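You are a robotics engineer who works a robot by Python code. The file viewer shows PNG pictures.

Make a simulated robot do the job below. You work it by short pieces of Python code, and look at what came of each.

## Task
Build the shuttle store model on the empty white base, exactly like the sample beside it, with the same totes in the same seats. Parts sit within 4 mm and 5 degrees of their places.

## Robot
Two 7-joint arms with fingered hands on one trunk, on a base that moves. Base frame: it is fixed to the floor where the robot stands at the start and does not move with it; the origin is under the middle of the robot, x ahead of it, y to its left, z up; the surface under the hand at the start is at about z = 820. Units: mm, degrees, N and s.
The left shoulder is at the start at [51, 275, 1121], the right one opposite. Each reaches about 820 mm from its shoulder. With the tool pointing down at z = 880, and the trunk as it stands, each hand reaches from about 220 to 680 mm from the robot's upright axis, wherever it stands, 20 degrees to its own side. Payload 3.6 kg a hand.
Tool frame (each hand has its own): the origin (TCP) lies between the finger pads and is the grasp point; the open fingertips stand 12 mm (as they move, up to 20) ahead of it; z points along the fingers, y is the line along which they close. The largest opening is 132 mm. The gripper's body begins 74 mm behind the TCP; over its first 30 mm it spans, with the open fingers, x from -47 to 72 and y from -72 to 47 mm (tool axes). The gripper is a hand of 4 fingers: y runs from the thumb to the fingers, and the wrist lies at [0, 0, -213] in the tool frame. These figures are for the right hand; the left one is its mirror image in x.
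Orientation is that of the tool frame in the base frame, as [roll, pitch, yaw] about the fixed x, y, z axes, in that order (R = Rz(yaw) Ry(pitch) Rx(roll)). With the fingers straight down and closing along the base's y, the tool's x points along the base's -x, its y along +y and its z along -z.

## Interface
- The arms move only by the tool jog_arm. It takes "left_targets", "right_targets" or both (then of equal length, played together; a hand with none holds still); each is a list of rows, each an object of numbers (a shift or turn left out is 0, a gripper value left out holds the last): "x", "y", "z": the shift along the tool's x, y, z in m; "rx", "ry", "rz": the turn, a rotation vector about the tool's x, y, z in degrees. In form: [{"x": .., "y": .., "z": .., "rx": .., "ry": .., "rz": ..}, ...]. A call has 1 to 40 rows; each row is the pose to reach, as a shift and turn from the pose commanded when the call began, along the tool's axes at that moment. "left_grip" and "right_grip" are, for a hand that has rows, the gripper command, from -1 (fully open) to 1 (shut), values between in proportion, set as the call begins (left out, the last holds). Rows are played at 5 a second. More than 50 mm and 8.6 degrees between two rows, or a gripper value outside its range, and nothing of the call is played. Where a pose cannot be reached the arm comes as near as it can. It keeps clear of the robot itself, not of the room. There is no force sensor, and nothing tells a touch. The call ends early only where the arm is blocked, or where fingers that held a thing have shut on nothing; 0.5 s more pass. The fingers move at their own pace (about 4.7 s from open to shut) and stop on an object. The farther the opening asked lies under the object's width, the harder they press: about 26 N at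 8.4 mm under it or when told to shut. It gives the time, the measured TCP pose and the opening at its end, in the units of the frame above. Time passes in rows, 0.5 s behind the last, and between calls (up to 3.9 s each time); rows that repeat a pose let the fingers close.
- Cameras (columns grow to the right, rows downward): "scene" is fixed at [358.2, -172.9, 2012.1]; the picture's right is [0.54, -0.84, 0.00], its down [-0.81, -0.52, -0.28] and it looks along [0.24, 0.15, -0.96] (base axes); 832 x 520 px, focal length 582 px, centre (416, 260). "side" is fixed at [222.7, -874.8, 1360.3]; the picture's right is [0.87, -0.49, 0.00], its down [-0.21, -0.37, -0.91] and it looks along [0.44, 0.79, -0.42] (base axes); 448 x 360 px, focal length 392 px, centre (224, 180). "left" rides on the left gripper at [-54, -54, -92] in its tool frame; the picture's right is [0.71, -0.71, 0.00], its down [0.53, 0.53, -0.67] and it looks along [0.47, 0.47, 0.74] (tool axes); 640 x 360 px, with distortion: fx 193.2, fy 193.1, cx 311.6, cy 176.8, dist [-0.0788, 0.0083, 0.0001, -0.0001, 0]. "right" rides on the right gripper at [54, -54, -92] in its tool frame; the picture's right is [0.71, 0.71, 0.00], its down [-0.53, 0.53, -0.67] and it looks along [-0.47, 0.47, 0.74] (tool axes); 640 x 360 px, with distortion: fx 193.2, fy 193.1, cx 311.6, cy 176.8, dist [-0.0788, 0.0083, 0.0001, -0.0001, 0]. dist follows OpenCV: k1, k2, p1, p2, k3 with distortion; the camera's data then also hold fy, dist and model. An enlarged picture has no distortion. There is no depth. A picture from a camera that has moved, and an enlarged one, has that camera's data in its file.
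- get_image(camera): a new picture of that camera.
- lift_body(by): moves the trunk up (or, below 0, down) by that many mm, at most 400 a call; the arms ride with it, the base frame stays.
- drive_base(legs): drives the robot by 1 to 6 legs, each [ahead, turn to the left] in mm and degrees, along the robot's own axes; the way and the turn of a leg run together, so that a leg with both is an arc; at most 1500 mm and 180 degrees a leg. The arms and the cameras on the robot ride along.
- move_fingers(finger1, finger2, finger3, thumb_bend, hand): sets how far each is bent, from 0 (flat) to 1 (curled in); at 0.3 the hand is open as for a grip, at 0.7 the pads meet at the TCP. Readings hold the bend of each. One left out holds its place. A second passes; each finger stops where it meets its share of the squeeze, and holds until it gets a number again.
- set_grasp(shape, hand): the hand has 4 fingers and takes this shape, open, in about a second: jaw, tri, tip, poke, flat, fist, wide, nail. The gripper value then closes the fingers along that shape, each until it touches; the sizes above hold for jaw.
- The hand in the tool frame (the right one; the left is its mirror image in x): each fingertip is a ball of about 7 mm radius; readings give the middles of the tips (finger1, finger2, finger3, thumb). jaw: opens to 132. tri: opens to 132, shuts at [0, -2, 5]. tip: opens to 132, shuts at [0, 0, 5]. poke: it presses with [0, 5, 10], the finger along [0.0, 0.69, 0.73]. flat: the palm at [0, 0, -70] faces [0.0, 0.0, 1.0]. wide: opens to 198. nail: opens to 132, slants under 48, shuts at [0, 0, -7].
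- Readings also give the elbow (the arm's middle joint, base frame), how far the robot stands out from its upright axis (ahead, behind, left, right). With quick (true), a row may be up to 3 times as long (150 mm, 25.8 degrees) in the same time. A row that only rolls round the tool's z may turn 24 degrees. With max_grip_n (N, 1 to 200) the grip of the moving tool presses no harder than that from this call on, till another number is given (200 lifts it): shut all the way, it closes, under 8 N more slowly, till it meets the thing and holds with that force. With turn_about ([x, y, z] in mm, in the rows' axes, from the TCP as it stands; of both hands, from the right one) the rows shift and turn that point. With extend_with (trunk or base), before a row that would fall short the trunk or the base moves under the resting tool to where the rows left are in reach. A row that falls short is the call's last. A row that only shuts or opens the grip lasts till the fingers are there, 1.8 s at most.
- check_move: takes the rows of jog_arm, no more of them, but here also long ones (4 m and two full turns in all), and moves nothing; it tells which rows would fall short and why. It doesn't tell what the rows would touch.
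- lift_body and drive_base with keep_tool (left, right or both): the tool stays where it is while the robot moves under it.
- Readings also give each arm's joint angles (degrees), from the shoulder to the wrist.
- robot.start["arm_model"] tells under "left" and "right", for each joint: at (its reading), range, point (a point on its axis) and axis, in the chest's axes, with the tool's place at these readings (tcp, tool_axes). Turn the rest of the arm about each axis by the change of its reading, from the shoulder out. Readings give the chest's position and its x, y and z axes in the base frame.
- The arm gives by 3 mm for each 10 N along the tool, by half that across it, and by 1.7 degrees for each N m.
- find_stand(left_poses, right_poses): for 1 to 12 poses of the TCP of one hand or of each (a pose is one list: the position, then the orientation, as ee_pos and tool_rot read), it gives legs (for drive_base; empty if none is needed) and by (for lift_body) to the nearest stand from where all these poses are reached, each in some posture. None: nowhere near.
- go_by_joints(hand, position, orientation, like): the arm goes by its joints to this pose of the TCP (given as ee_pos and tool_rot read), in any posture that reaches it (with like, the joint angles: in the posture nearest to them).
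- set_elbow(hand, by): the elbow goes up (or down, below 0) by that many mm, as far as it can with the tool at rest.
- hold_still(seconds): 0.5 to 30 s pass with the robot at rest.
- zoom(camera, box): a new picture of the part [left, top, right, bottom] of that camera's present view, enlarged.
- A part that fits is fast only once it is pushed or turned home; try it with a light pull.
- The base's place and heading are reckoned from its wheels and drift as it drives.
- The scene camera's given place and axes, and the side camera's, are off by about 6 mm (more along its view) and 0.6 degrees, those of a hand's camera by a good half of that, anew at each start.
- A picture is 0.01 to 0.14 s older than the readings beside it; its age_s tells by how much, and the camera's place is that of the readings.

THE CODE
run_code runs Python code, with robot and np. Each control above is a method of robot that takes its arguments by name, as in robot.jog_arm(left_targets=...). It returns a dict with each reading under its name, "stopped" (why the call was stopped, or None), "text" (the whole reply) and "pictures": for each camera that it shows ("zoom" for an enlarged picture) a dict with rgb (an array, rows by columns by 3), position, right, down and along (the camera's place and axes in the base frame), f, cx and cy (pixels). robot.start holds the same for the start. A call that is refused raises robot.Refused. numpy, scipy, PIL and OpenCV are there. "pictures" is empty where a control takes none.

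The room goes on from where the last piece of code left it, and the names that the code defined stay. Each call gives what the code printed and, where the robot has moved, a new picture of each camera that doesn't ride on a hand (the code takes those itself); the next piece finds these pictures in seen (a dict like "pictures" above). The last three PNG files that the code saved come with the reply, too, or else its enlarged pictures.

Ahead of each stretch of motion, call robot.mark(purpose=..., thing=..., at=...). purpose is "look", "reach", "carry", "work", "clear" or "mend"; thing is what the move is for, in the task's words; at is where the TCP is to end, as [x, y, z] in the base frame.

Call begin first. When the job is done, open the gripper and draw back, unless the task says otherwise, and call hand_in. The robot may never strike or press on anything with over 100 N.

Request:
begin()

```text
The code runs in /workdir/runs/start0.
clock: 0.0
left_ee_pos: [460.5, 228.9, 1180.7]
left_tool_rot: [-179.9, 0.0, -179.9]
left_finger_gap: 131.7
left_shape: jaw
left_bend: [0.3, 0.3, 0.3, 0.3]
left_fingertips: [[-73.1, 0.4, 4.8], [-0.1, 72.5, 4.8], [73.4, 0.1, 5.5], [0.1, -72.9, 5.1]]
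left_joint angles: [111.1, 58.1, -64.5, 80.8, -66.9, 115.2, -35.6]
left_elbow: [291.6, 421.9, 1262.6]
right_ee_pos: [396.6, -136.3, 1169.9]
right_tool_rot: [-180.0, -0.2, 179.9]
right_finger_gap: 132.0
right_shape: jaw
right_bend: [0.3, 0.3, 0.3, 0.3]
right_fingertips: [[72.2, -0.3, 5.6], [-0.2, 72.6, 5.4], [-71.7, -0.3, 5.5], [0.3, -73.1, 5.2]]
right_joint angles: [118.0, 53.0, -68.8, 93.1, -57.4, 106.4, 162.6]
right_elbow: [292.9, -385.2, 1286.1]
trunk travel left (down, up): [-373.0, 303.0]
robot x, y, heading: [0.6, -2.5, -0.3]
stands out: [542.0, 252.0, 490.0, 452.0]
chest position: [12.2, 0.8, 1095.0]
chest axes: [[0.9987, 0.0, -0.0513], [0.0, 1.0, 0.0], [0.0513, 0.0, 0.9987]]
at 0 s; pictures: scene, side
```

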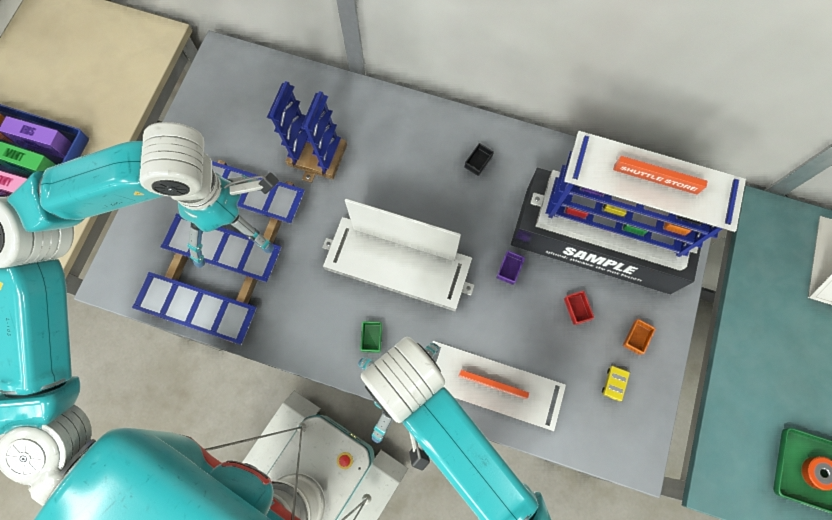

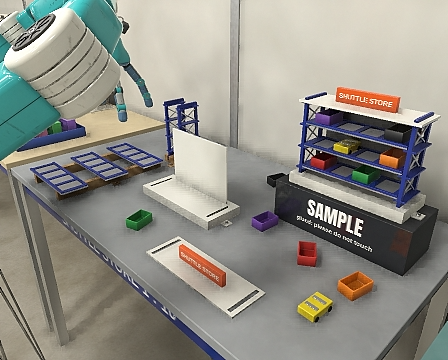

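```python
from PIL import Image
import cv2, json
def sv(p,name):
    Image.fromarray(p['rgb']).save(name)
print(robot.start.keys())
for k,v in robot.start['pictures'].items():
    print(k,{a:b for a,b in v.items() if a!='rgb'})
z1=robot.zoom(camera='side',box=[280,80,448,230]); 
print(z1['text'])
print({a:b for a,b in z1['pictures']['zoom'].items() if a!='rgb'}, z1['pictures']['zoom']['rgb'].shape)
z2=robot.zoom(camera='scene',box=[500,110,760,300])
z3=robot.zoom(camera='side',box=[10,80,250,240])
```

```text
dict_keys(['stopped', 'text', 'clock', 'left_ee_pos', 'left_tool_rot', 'left_finger_gap', 'left_shape', 'left_bend', 'left_fingertips', 'left_joint angles', 'left_elbow', 'right_ee_pos', 'right_tool_rot', 'right_finger_gap', 'right_shape', 'right_bend', 'right_fingertips', 'right_joint angles', 'right_elbow', 'trunk travel left (down, up)', 'robot x, y, heading', 'stands out', 'chest position', 'chest axes', 'pictures', 'arm_model'])
scene {'position': array([ 358.2, -172.9, 2012.1]), 'right': array([ 0.5394, -0.8421,  0.    ]), 'down': array([-0.8083, -0.5177, -0.2804]), 'along': array([ 0.2361,  0.1513, -0.9599]), 'f': 582.5, 'cx': 416.0, 'cy': 260.0, 'age_s': 0.055}
right {'position': array([ 343.3, -188.3, 1261.5]), 'right': array([-0.706 ,  0.7082, -0.001 ]), 'down': array([0.5261, 0.5255, 0.6687]), 'along': array([ 0.4741,  0.4716, -0.7435]), 'f': 193.2, 'cx': 311.6, 'cy': 176.8, 'fy': 193.1, 'dist': array([-0.0788,  0.0083,  0.0001, -0.0001,  0.    ]), 'model': 'radial', 'age_s': 0.029}
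left {'position': array([ 516.2,  173.8, 1272.3]), 'right': array([-0.706 , -0.7082,  0.0016]), 'down': array([-0.5264,  0.5263,  0.6677]), 'along': array([-0.4737,  0.4706, -0.7444]), 'f': 193.2, 'cx': 311.6, 'cy': 176.8, 'fy': 193.1, 'dist': array([-0.0788,  0.0083,  0.0001, -0.0001,  0.    ]), 'model': 'radial', 'age_s': 0.044}
side {'position': array([ 222.7, -874.8, 1360.3]), 'right': array([ 0.8717, -0.49  ,  0.    ]), 'down': array([-0.2071, -0.3684, -0.9063]), 'along': array([ 0.4441,  0.7901, -0.4226]), 'f': 392.5, 'cx': 224.0, 'cy': 180.0, 'age_s': 0.039}
2.40 times; it has an f, cx and cy of its own
{'position': array([ 222.7, -874.8, 1360.3]), 'right': array([ 0.8717, -0.49  ,  0.    ]), 'down': array([-0.2071, -0.3684, -0.9063]), 'along': array([ 0.4441,  0.7901, -0.4226]), 'f': 941.9, 'cx': -89.6, 'cy': 240.0, 'age_s': 0.039} (360, 448, 3)
at 0 s; pictures: 002_zoom.png, 003_zoom.png, 004_zoom.png
```

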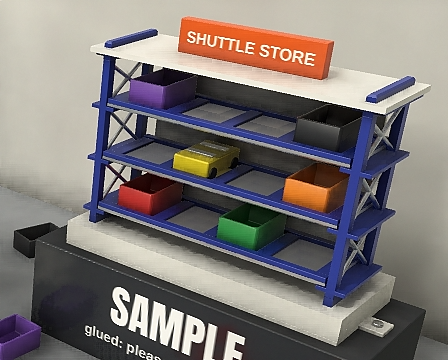

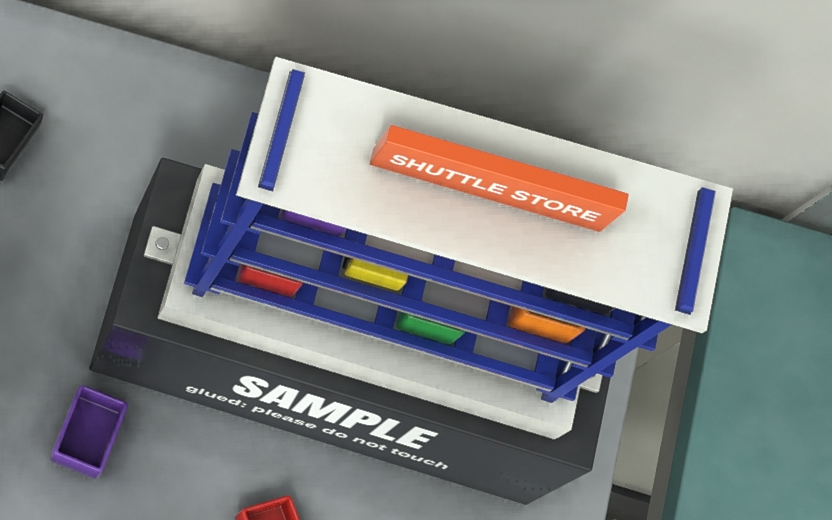

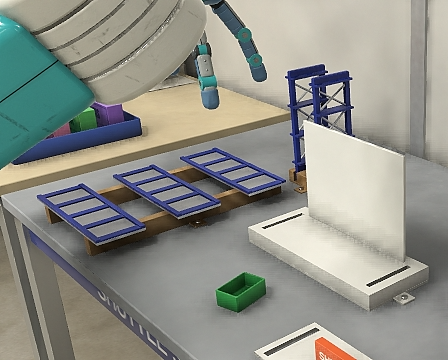

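```python
def Z(cam,box,name=None,scale=2):
    r=robot.zoom(camera=cam,box=box)['pictures']['zoom']
    if name:
        im=Image.fromarray(r['rgb']); 
        if scale!=1: im=im.resize((int(im.width*scale),int(im.height*scale)),Image.LANCZOS)
        im.save(name)
    return r
a=Z('side',[370,95,448,157],'a.png')
b=Z('side',[370,150,448,215],'b.png')
c=Z('side',[150,90,225,170],'c.png')
```

```text
at 0 s; pictures: a.png, b.png, c.png
```

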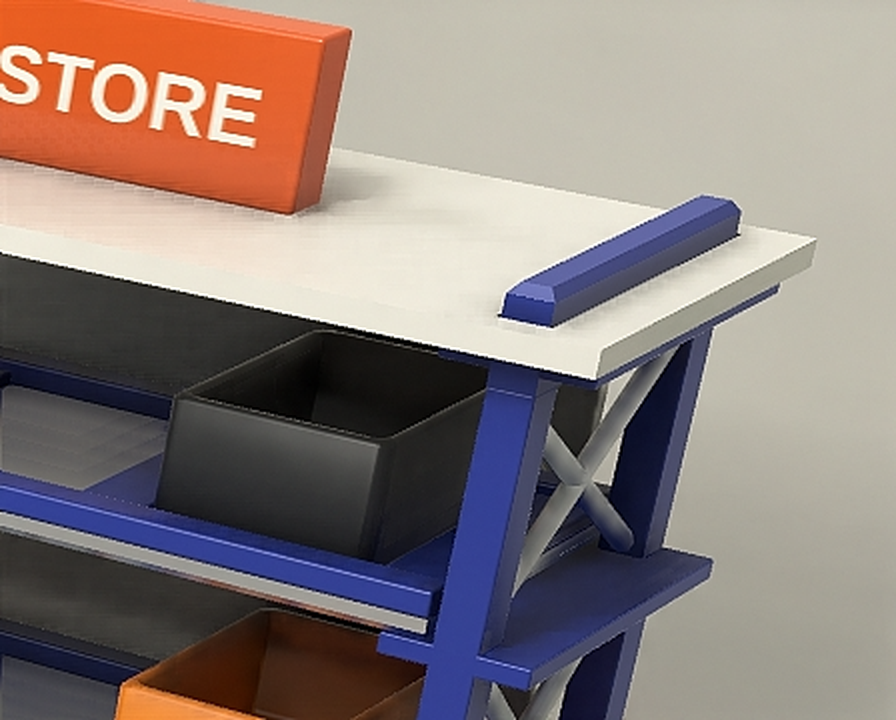

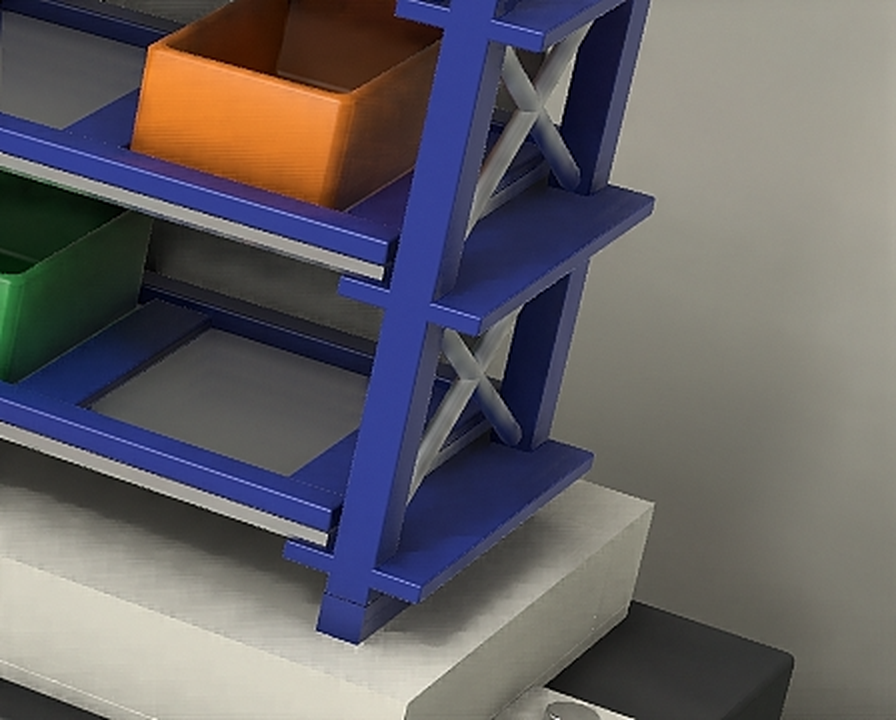

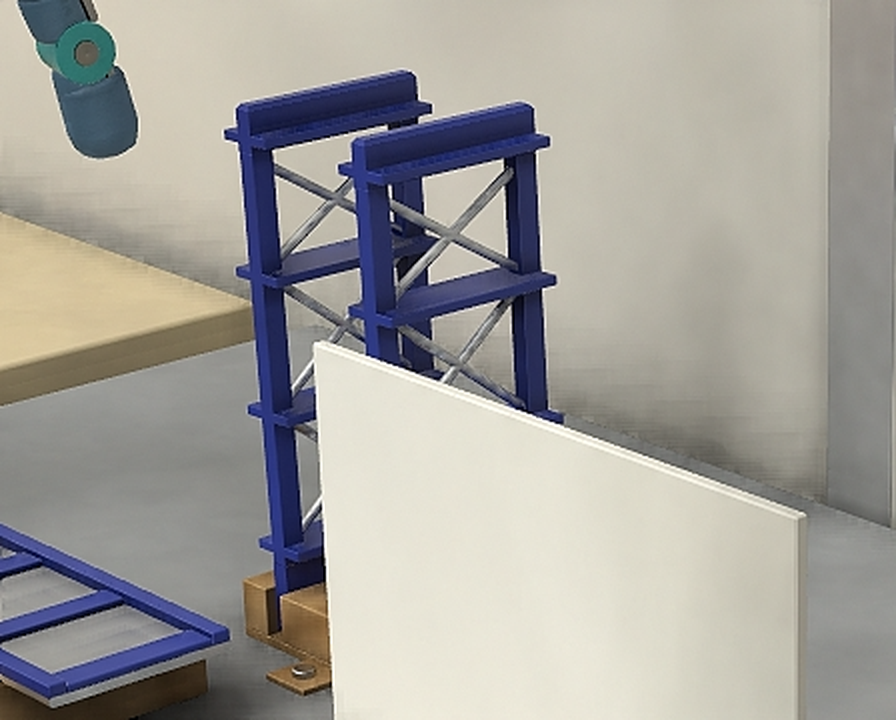

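```python
d=Z('scene',[230,75,390,185],'a.png',1.5)
e=Z('scene',[305,190,495,320],'b.png',1.5)
f=Z('scene',[110,230,300,355],'c.png',1.5)
```

```text
at 0 s; pictures: a.png, b.png, c.png
```

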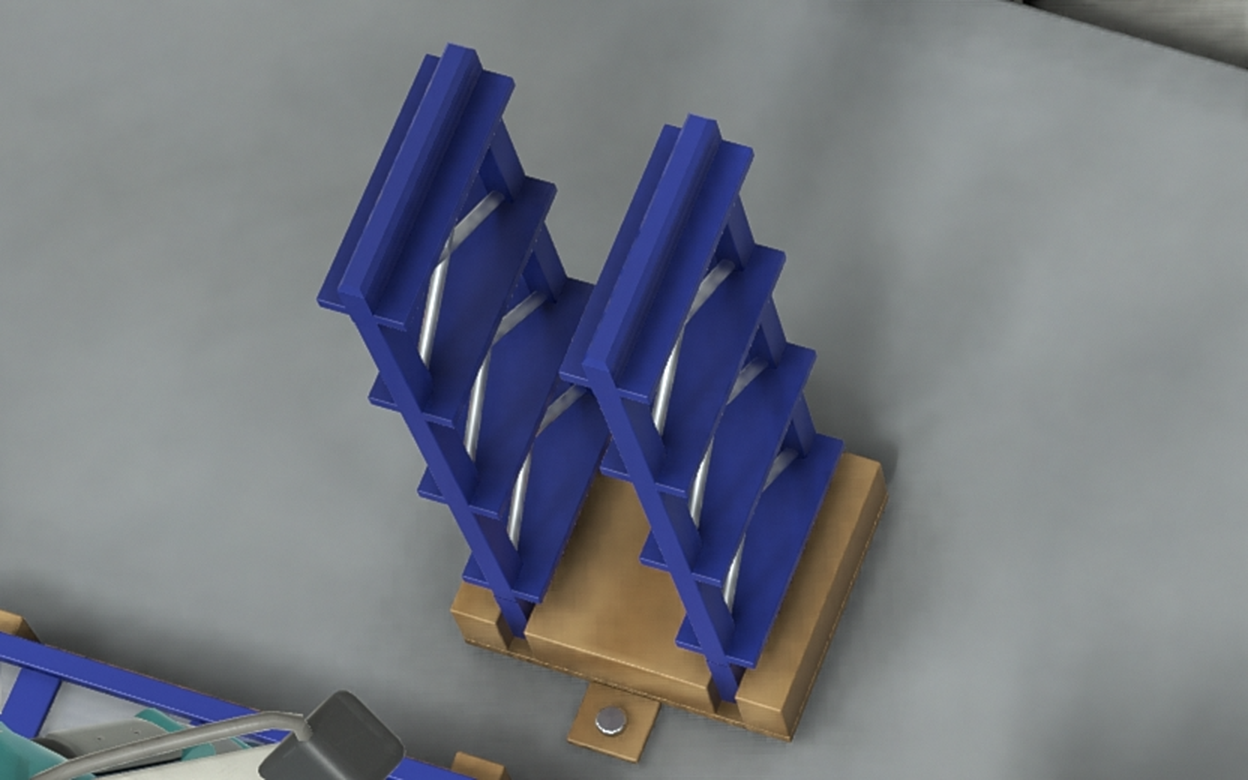

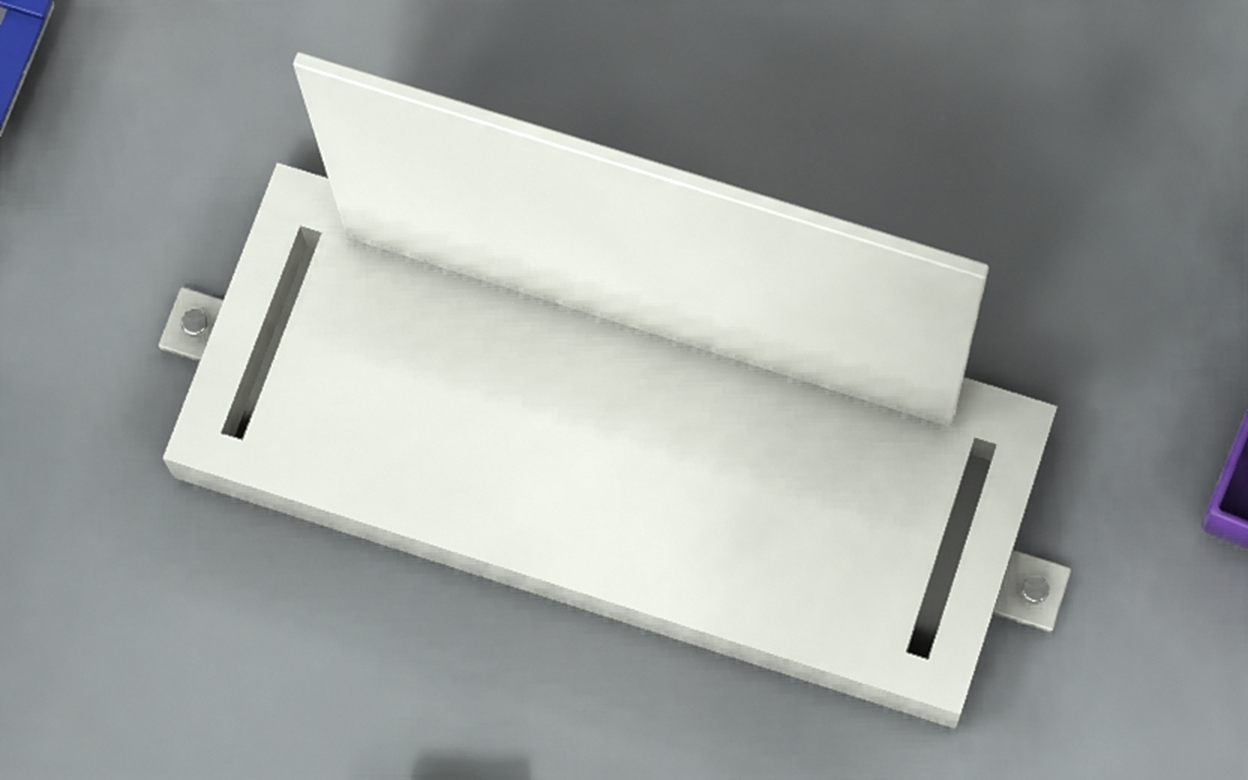

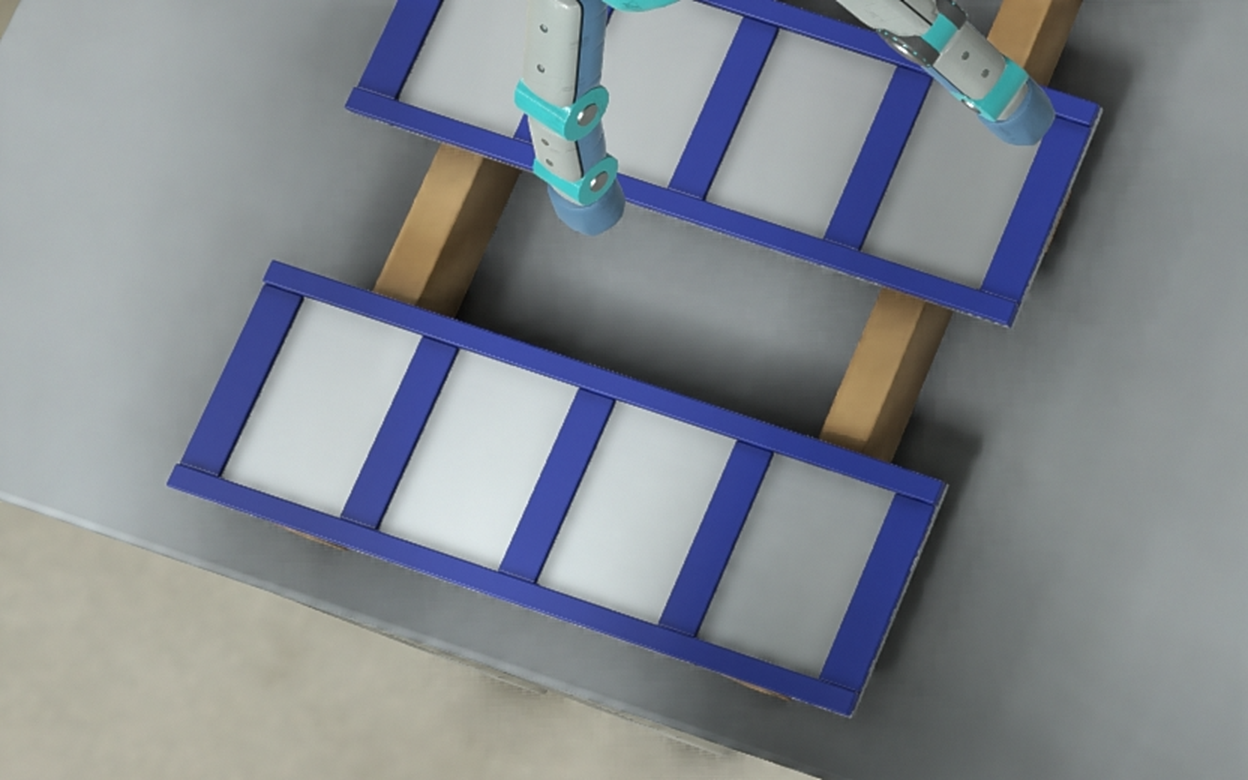

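```python
g=Z('scene',[480,240,700,420],'a.png',1.5)
h=Z('scene',[340,300,580,450],'b.png',1.5)
i=Z('side',[110,195,390,345],'c.png',2.5)
```

```text
at 0 s; pictures: a.png, b.png, c.png
```

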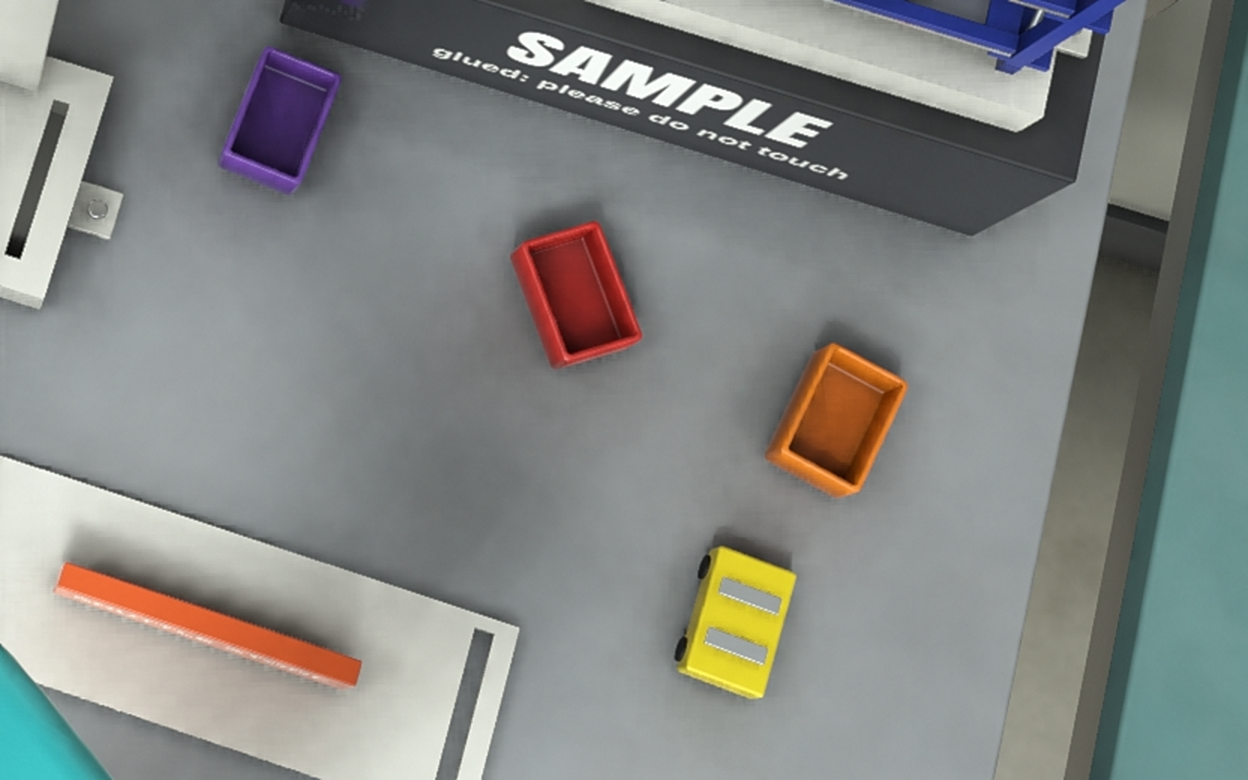

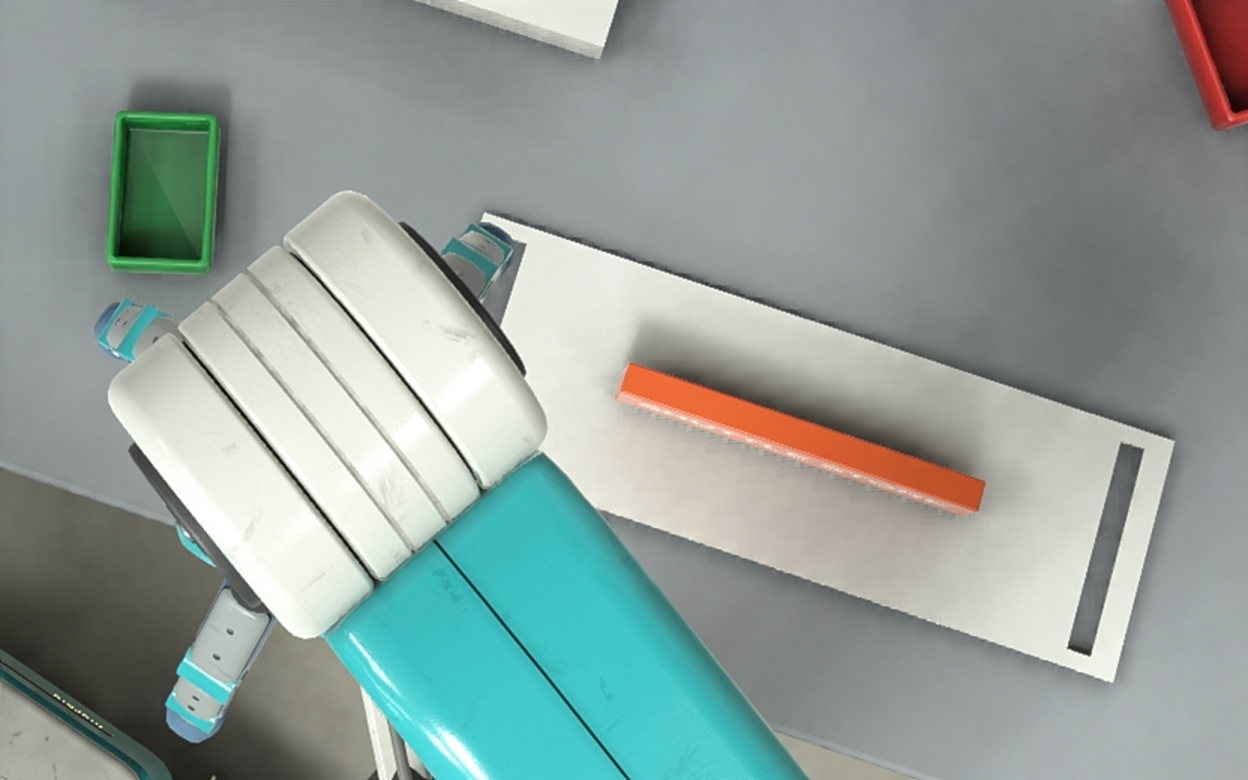

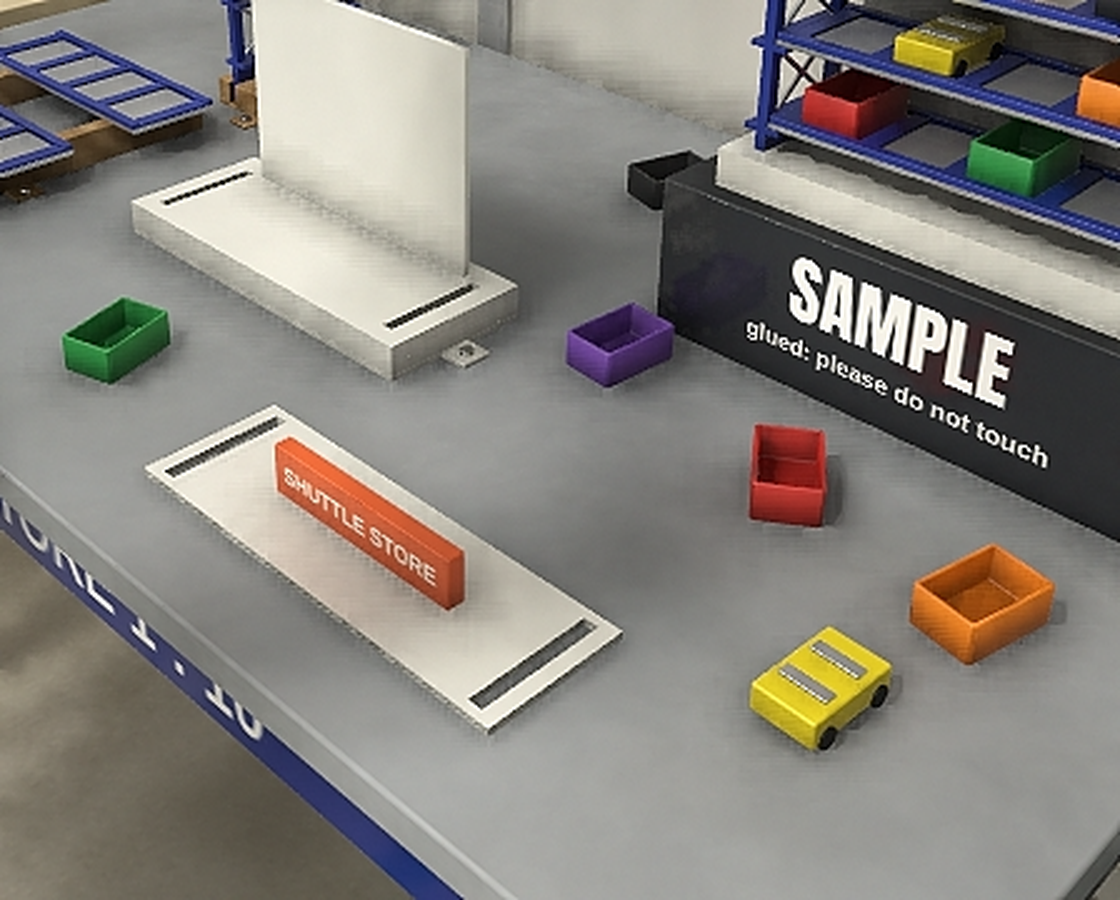

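```python
for cam,n in (('left','a.png'),('right','b.png')):
    p=robot.get_image(camera=cam)['pictures'][cam]
    Image.fromarray(p['rgb']).resize((1280,720),Image.LANCZOS).save(n)
p=robot.get_image(camera='scene')['pictures']['scene']
Image.fromarray(p['rgb']).resize((1664,1040),Image.LANCZOS).save('c.png')
print(robot.start['arm_model'])
```

```text
{'left': {'at': [111.1, 58.15, -64.53, 80.8, -66.95, 115.22, -35.58], 'range': [[-66.0, 170.0], [-23.0, 147.0], [-147.0, 147.0], [2.0, 144.0], [-164.0, 164.0], [-115.0, 115.0], [-172.0, 172.0]], 'point': [[18.9, 214.6, 1.5], [37.6, 274.5, 27.6], [103.5, 325.6, 70.1], [268.9, 420.5, 180.5], [333.8, 372.4, 233.6], [432.5, 228.5, 322.4], [435.4, 228.4, 267.4]], 'axis': [[0.0003, -0.9553, -0.2955], [-0.3609, -0.2757, 0.8909], [-0.7041, -0.5459, -0.4541], [0.5888, -0.0913, -0.8031], [-0.5044, 0.735, -0.4533], [0.8117, 0.5826, 0.0413], [-0.0515, 0.0009, 0.9987]], 'slides': [False, False, False, False, False, False, False], 'tcp': [443.5, 228.3, 109.8], 'tool_axes': [[-0.9987, -0.0008, -0.0515], [-0.0008, 1.0, -0.0009], [0.0515, -0.0009, -0.9987]]}, 'right': {'at': [118.0, 53.04, -68.77, 93.15, -57.43, 106.44, 162.58], 'range': [[-66.0, 170.0], [-23.0, 147.0], [-147.0, 147.0], [2.0, 144.0], [-164.0, 164.0], [-115.0, 115.0], [-172.0, 172.0]], 'point': [[18.9, -214.6, 1.5], [36.6, -273.9, 29.7], [103.5, -315.7, 80.0], [268.8, -387.4, 206.9], [315.2, -314.6, 250.4], [368.5, -135.4, 308.6], [371.3, -135.4, 253.7]], 'axis': [[-0.0003, -0.9553, 0.2955], [0.4702, -0.2609, -0.8431], [0.7152, -0.4471, 0.5372], [-0.6256, -0.0665, 0.7773], [0.2721, 0.9152, 0.2973], [-0.953, 0.2992, -0.0488], [0.0512, 0.0, -0.9987]], 'slides': [False, False, False, False, False, False, False], 'tcp': [379.4, -135.4, 96.0], 'tool_axes': [[-0.9987, -0.0003,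 -0.0512], [-0.0003, 1.0, 0.0], [0.0512, 0.0, -0.9987]]}}
at 0 s; pictures: a.png, b.png, c.png
```

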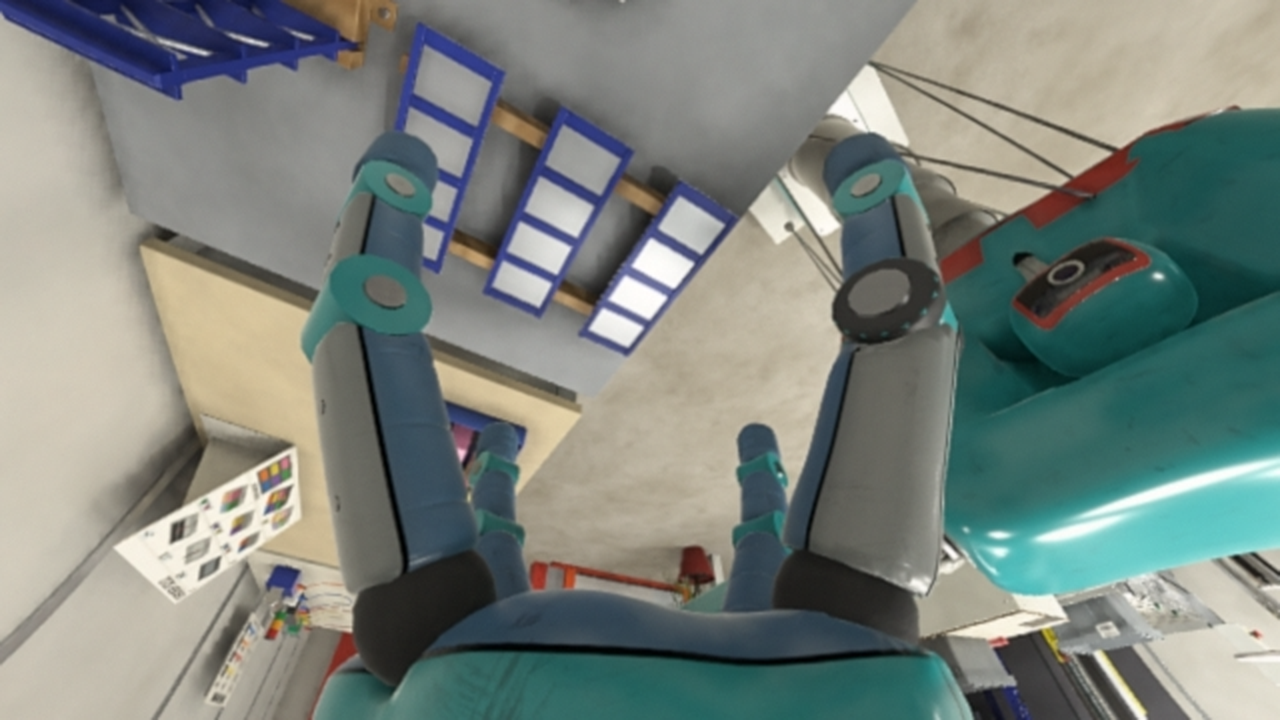

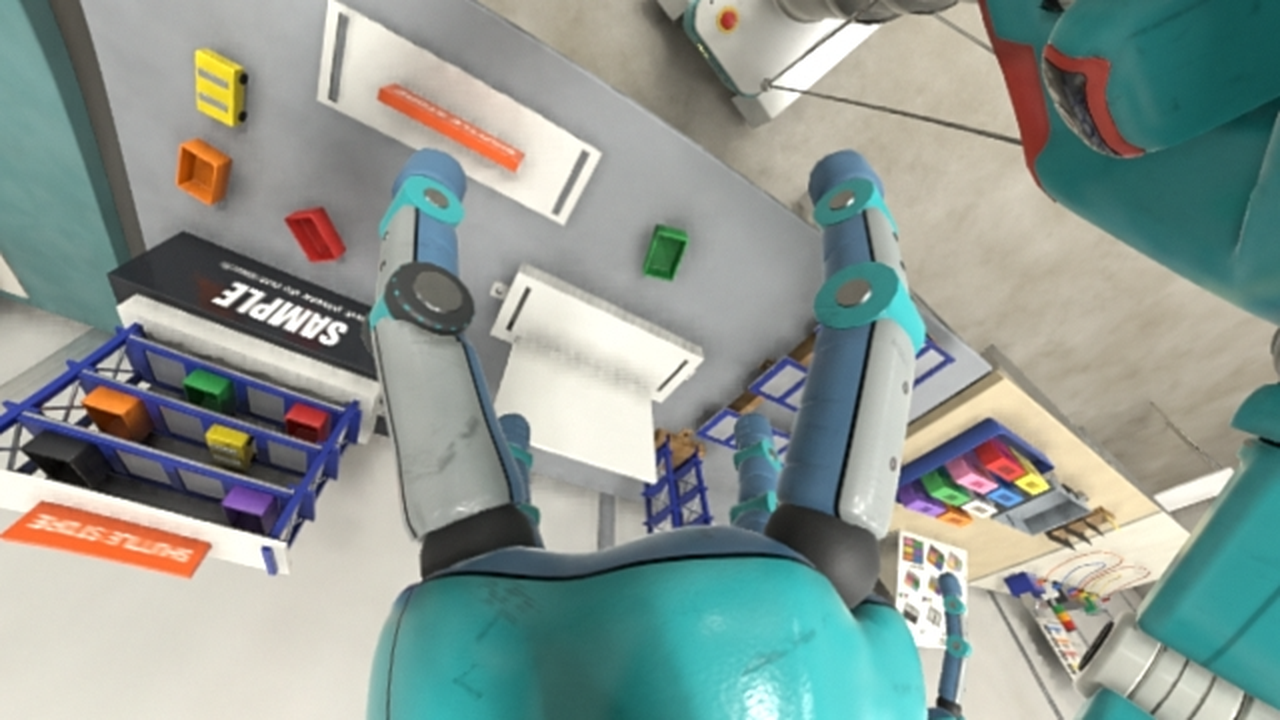

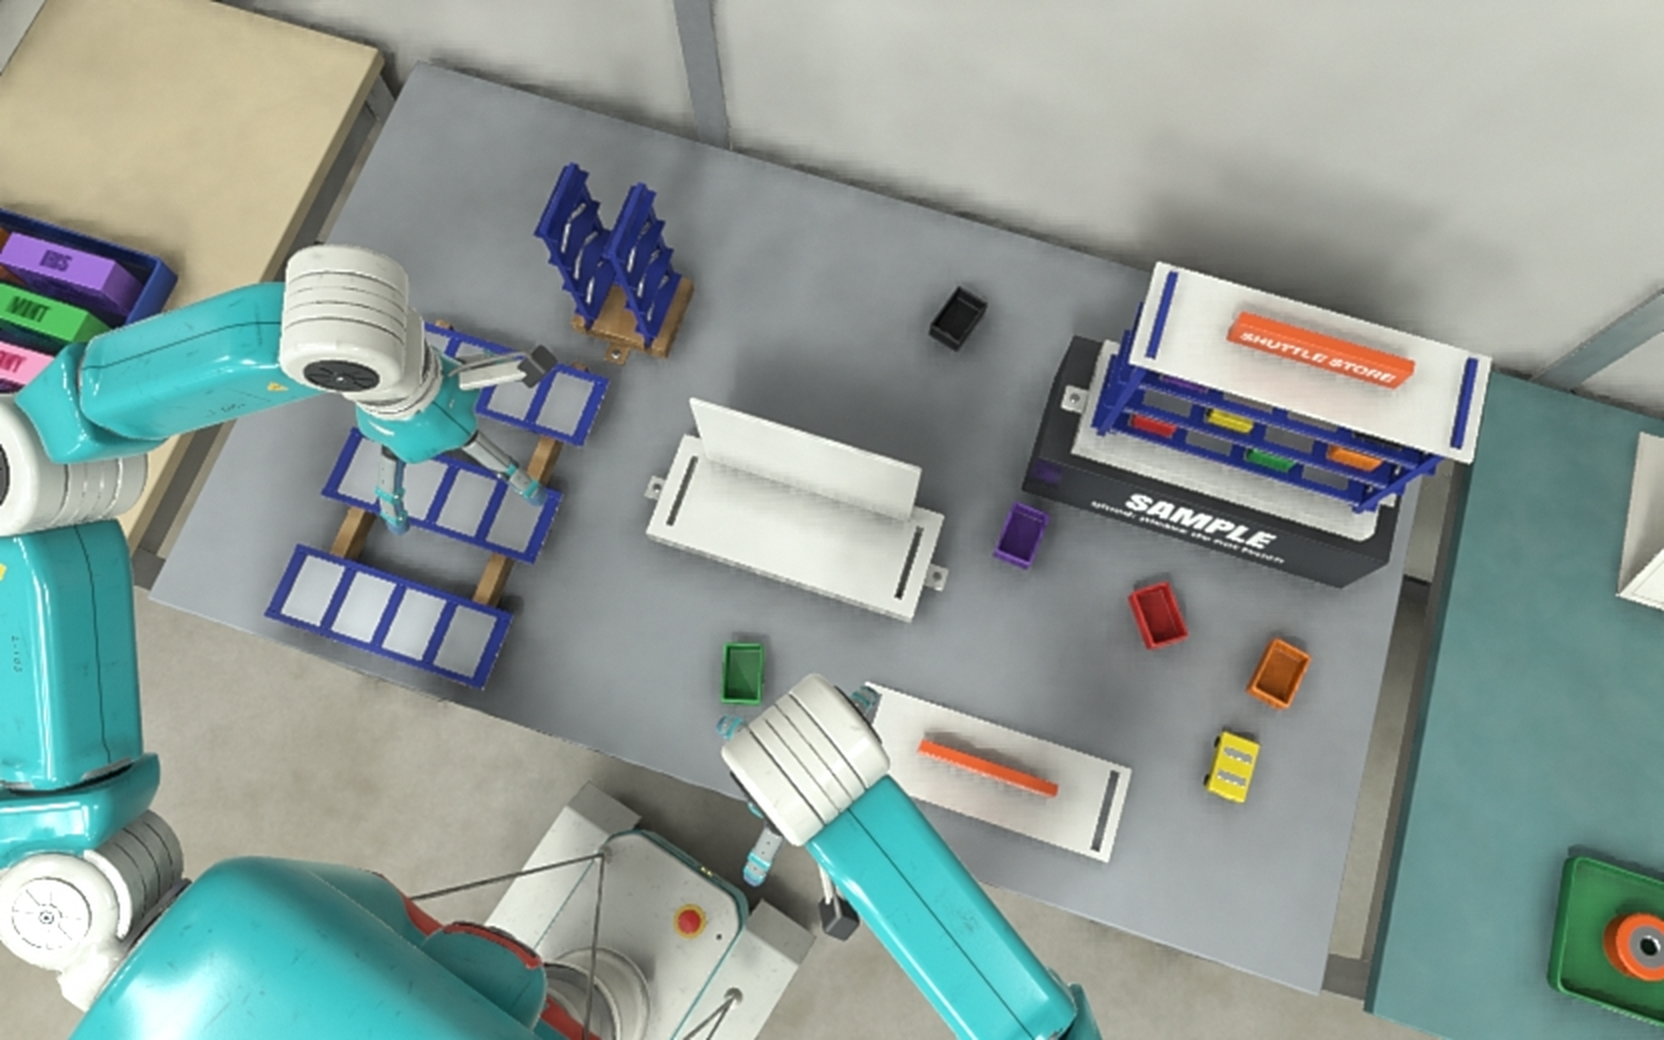

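```python
from scipy.spatial.transform import Rotation as Rot
from scipy.optimize import least_squares
np.set_printoptions(precision=2,suppress=True,linewidth=160)
def ray(p,u,v):
    d=p['right']*(u-p['cx'])/p['f']+p['down']*(v-p['cy'])/p.get('fy',p['f'])+p['along']
    return np.array(p['position'],float),d/np.linalg.norm(d)
def onz(p,u,v,z):
    o,d=ray(p,u,v); return o+d*(z-o[2])/d[2]
def tri(rays):
    A=np.zeros((3,3));b=np.zeros(3)
    for o,d in rays:
        M=np.eye(3)-np.outer(d,d);A+=M;b+=M@o
    X=np.linalg.solve(A,b)
    return X,[np.linalg.norm(np.cross(X-o,d)) for o,d in rays]
S=robot.start['pictures']['scene'];D=robot.start['pictures']['side']
for n,(u,v,z) in dict(green=(743,673,845),purple=(1022,533,845),red=(1158,614,845),orange=(1280,673,845),shuttle=(1233,765,840),black=(958,317,845),
   tab1=(150,597,820),tab2=(1320,993,820),tab3=(420,62,820),sign=(988,767,860)).items():
    print(n,onz(S,u/2,v/2,z))
for n,(p1,p2) in dict(bFL=((164,459),(132,202)),bFR=((959,714),(393,348)),bBR=((1057,406),(518,284)),wallR=((986,275),(466,48))).items():
    print(n,tri([ray(e,p1[0]/1.5,p1[1]/1.5),ray(i,p2[0]/2.5,p2[1]/2.5)]))
for n,(p1,p2) in dict(rBR=((1174,440),(623,631)),rFR=((1114,681),(490,729)),rBL=((485,212),(274,405))).items():
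    print(n,tri([ray(h,p1[0]/1.5,p1[1]/1.5),ray(i,p2[0]/2.5,p2[1]/2.5)]))
for n,(p1,p2) in dict(f1f=((351,291),(243,103)),f1b=((462,46),(410,71)),f2f=((597,362),(360,139)),f2b=((703,118),(526,103))).items():
    print(n,tri([ray(d,p1[0]/1.5,p1[1]/1.5),ray(c,p2[0]/2,p2[1]/2)]))
```

```text
green [462.11  -0.02 845.  ]
purple [ 740.01 -162.98  845.  ]
red [ 740.48 -322.71  845.  ]
orange [ 753.24 -454.53  845.  ]
shuttle [ 647.84 -457.54  840.  ]
black [915.83  19.81 845.  ]
tab1 [196.04 570.38 820.  ]
tab2 [ 506.83 -629.91  820.  ]
tab3 [867.65 742.76 820.  ]
sign [ 512.99 -253.4   860.  ]
bFL (array([528.9 , 164.39, 849.79]), [np.float64(0.21405679335993005), np.float64(0.21405679335998118)])
bFR (array([ 602.76, -114.12,  847.33]), [np.float64(1.8616324949999032), np.float64(1.86163249499996)])
bBR (array([712.53, -85.93, 850.17]), [np.float64(1.2949520841024056), np.float64(1.2949520841025859)])
wallR (array([ 686.56,  -59.22, 1014.79]), [np.float64(1.663003087734954), np.float64(1.6630030877347077)])
rBR (array([ 595.02, -378.67,  824.63]), [np.float64(1.9531650110979106), np.float64(1.9531650110976662)])
rFR (array([ 504.46, -402.21,  823.49]), [np.float64(1.696868161486355), np.float64(1.696868161486191)])
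rBL (array([ 524.7 , -108.3 ,  827.04]), [np.float64(0.42574965386110486), np.float64(0.42574965386103597)])
f1f (array([ 687.35,  358.05, 1043.21]), [np.float64(0.5564433306401217), np.float64(0.5564433306402415)])
f1b (array([ 763.41,  377.5 , 1042.41]), [np.float64(0.801239960625352), np.float64(0.8012399606252063)])
f2f (array([ 705.86,  291.86, 1041.94]), [np.float64(0.6586972400799614), np.float64(0.6586972400798541)])
f2b (array([ 780.61,  310.37, 1042.09]), [np.float64(0.925743310276193), np.float64(0.9257433102763072)])
at 0 s; pictures: none, as the robot has not moved
```

```python
r1=Z('scene',[130,360,430,520],'a.png',1.5)
r2=Z('right',[300,0,640,190],'b.png',2)
r3=Z('left',[340,0,640,200],'c.png',2)
for nm,kw in dict(black=dict(right_poses=[[916,20,835,180,0,180]]),blackL=dict(left_poses=[[916,20,835,180,0,180]]),
                  frame=dict(left_poses=[[725,368,1035,180,0,195],[725,368,1080,180,0,195]])).items():
    r=robot.find_stand(**kw); print(nm,r['text'])
```

```text
black legs: [[225.0, 0.0], [0.0, 60.0]]
by: 0.0
blackL legs: [[0.0, -26.6], [335.4, 0.0], [0.0, -3.4]]
by: 0.0
frame legs: [[0.0, 18.4], [237.2, 0.0], [0.0, -18.4]]
by: 0.0
at 0 s; pictures: scene, side, a.png, b.png, c.png
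```

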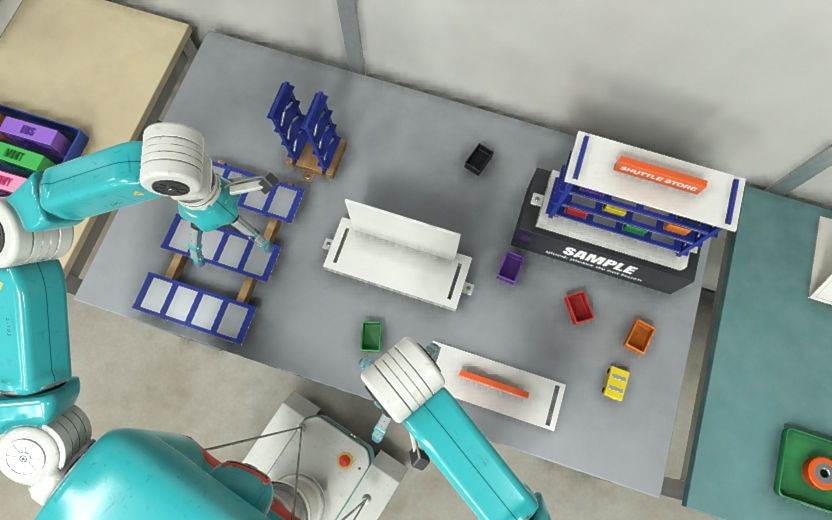

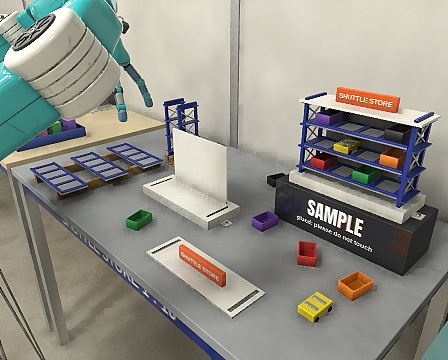

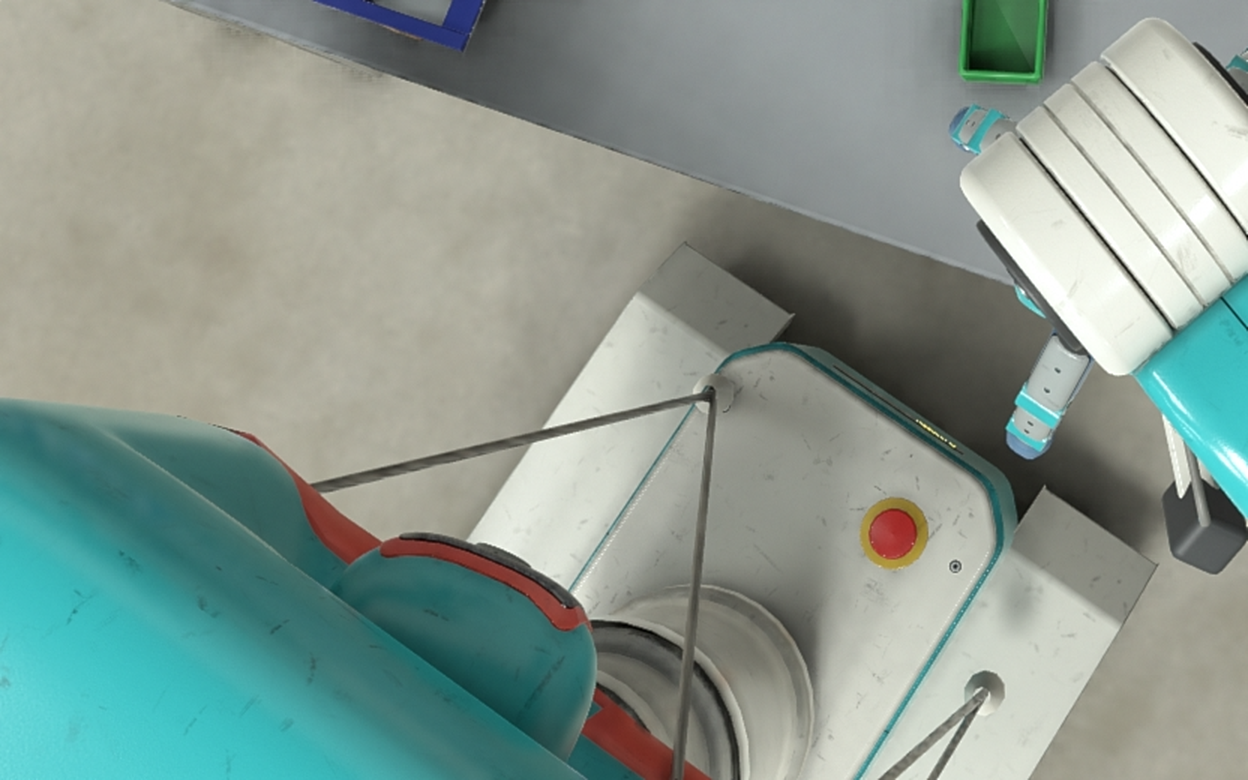

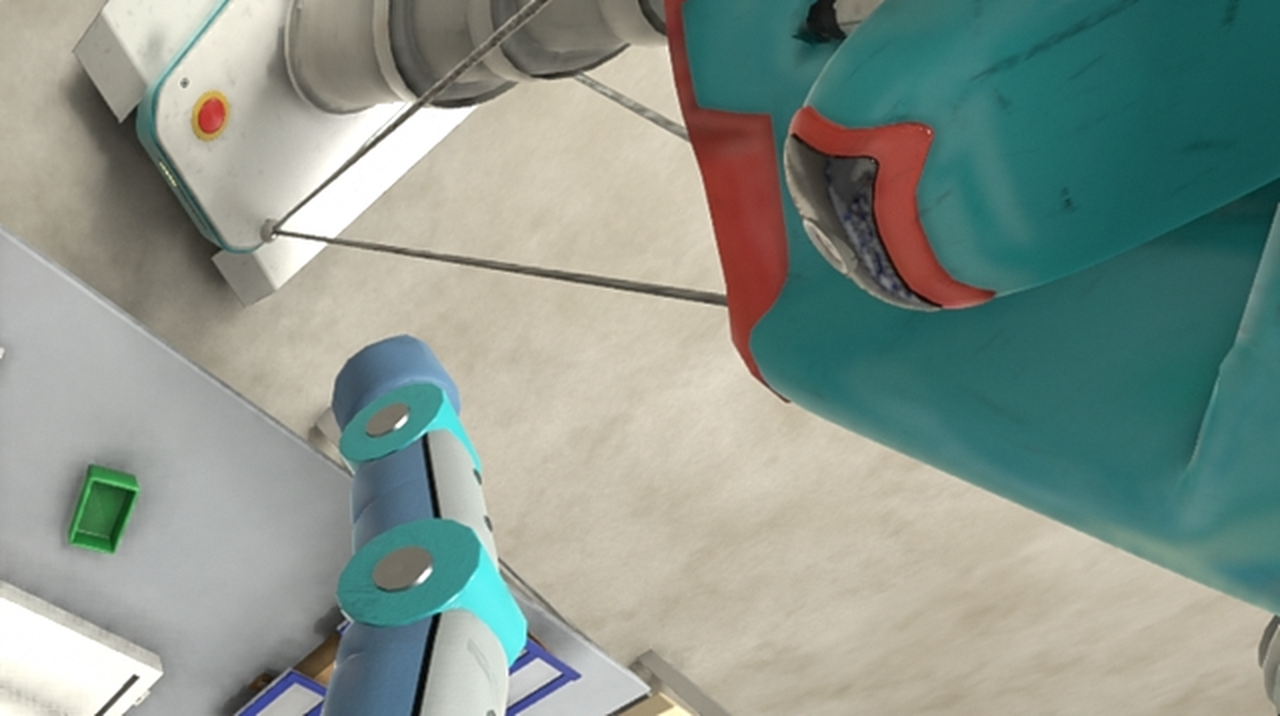

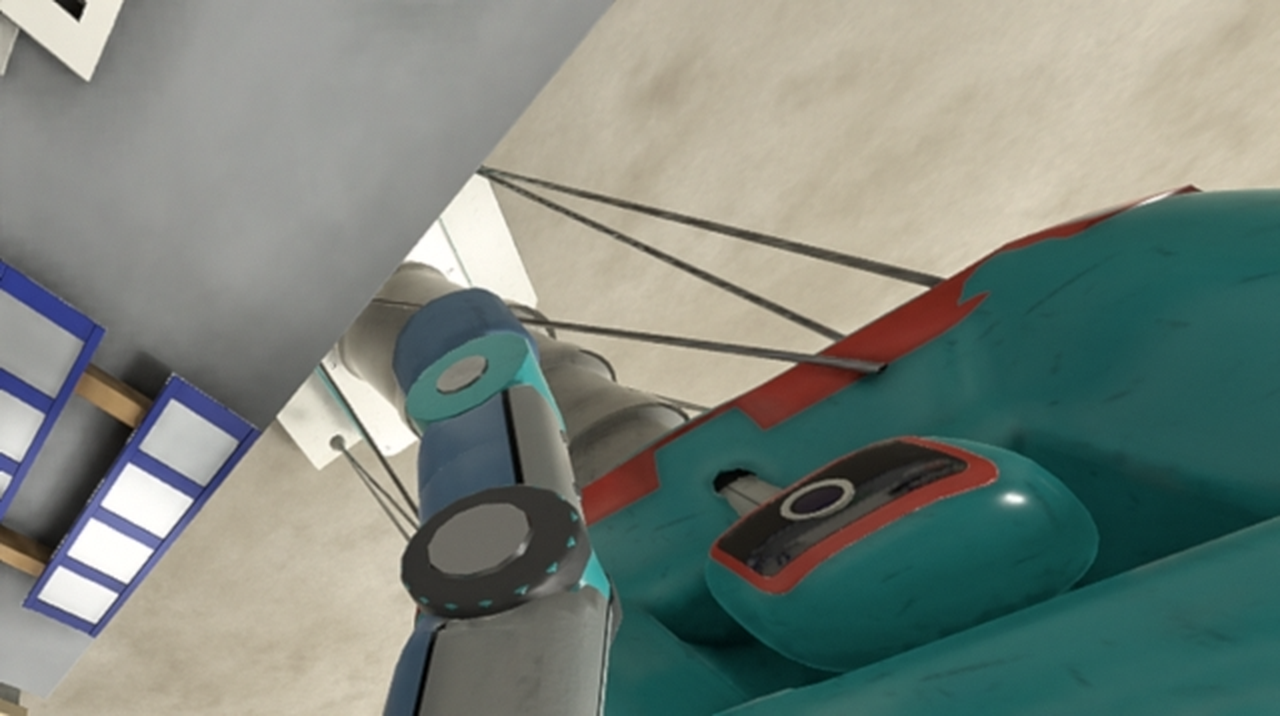

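```python
import time, os, pickle
print(os.cpu_count())
t=time.time()
r=robot.zoom(camera='scene',box=[320,200,320+832/6,200+520/6]);p=r['pictures']['zoom'];print(r['text'],p['f'],p['cx'],p['cy'],p['rgb'].shape,time.time()-t)
t=time.time()
r=robot.zoom(camera='side',box=[140,170,140+448/6,170+60]);p=r['pictures']['zoom'];print(r['text'],p['f'],p['cx'],p['cy'],p['rgb'].shape,time.time()-t)
t=time.time()
r=robot.zoom(camera='right',box=[245,125,245+640/6,125+60]);p=r['pictures']['zoom'];print(r['text'],{a:b for a,b in p.items() if a!='rgb'},p['rgb'].shape,time.time()-t)
```

```text
2
6.00 times; it has an f, cx and cy of its own 3493.4 575.8 359.9 (520, 832, 3) 0.6634244918823242
6.00 times; it has an f, cx and cy of its own 2353.7 503.8 60.1 (360, 448, 3) 0.29694461822509766
5.89 times; it has an f, cx and cy of its own {'position': array([ 343.3, -188.3, 1261.5]), 'right': array([-0.71,  0.71, -0.  ]), 'down': array([0.53, 0.53, 0.67]), 'along': array([ 0.47,  0.47, -0.74]), 'f': 1138.4, 'cx': 399.9, 'cy': 309.7, 'age_s': 0.029} (358, 640, 3) 0.5415961742401123
at 0 s; pictures: 024_zoom.png, 025_zoom.png, 026_zoom.png
```

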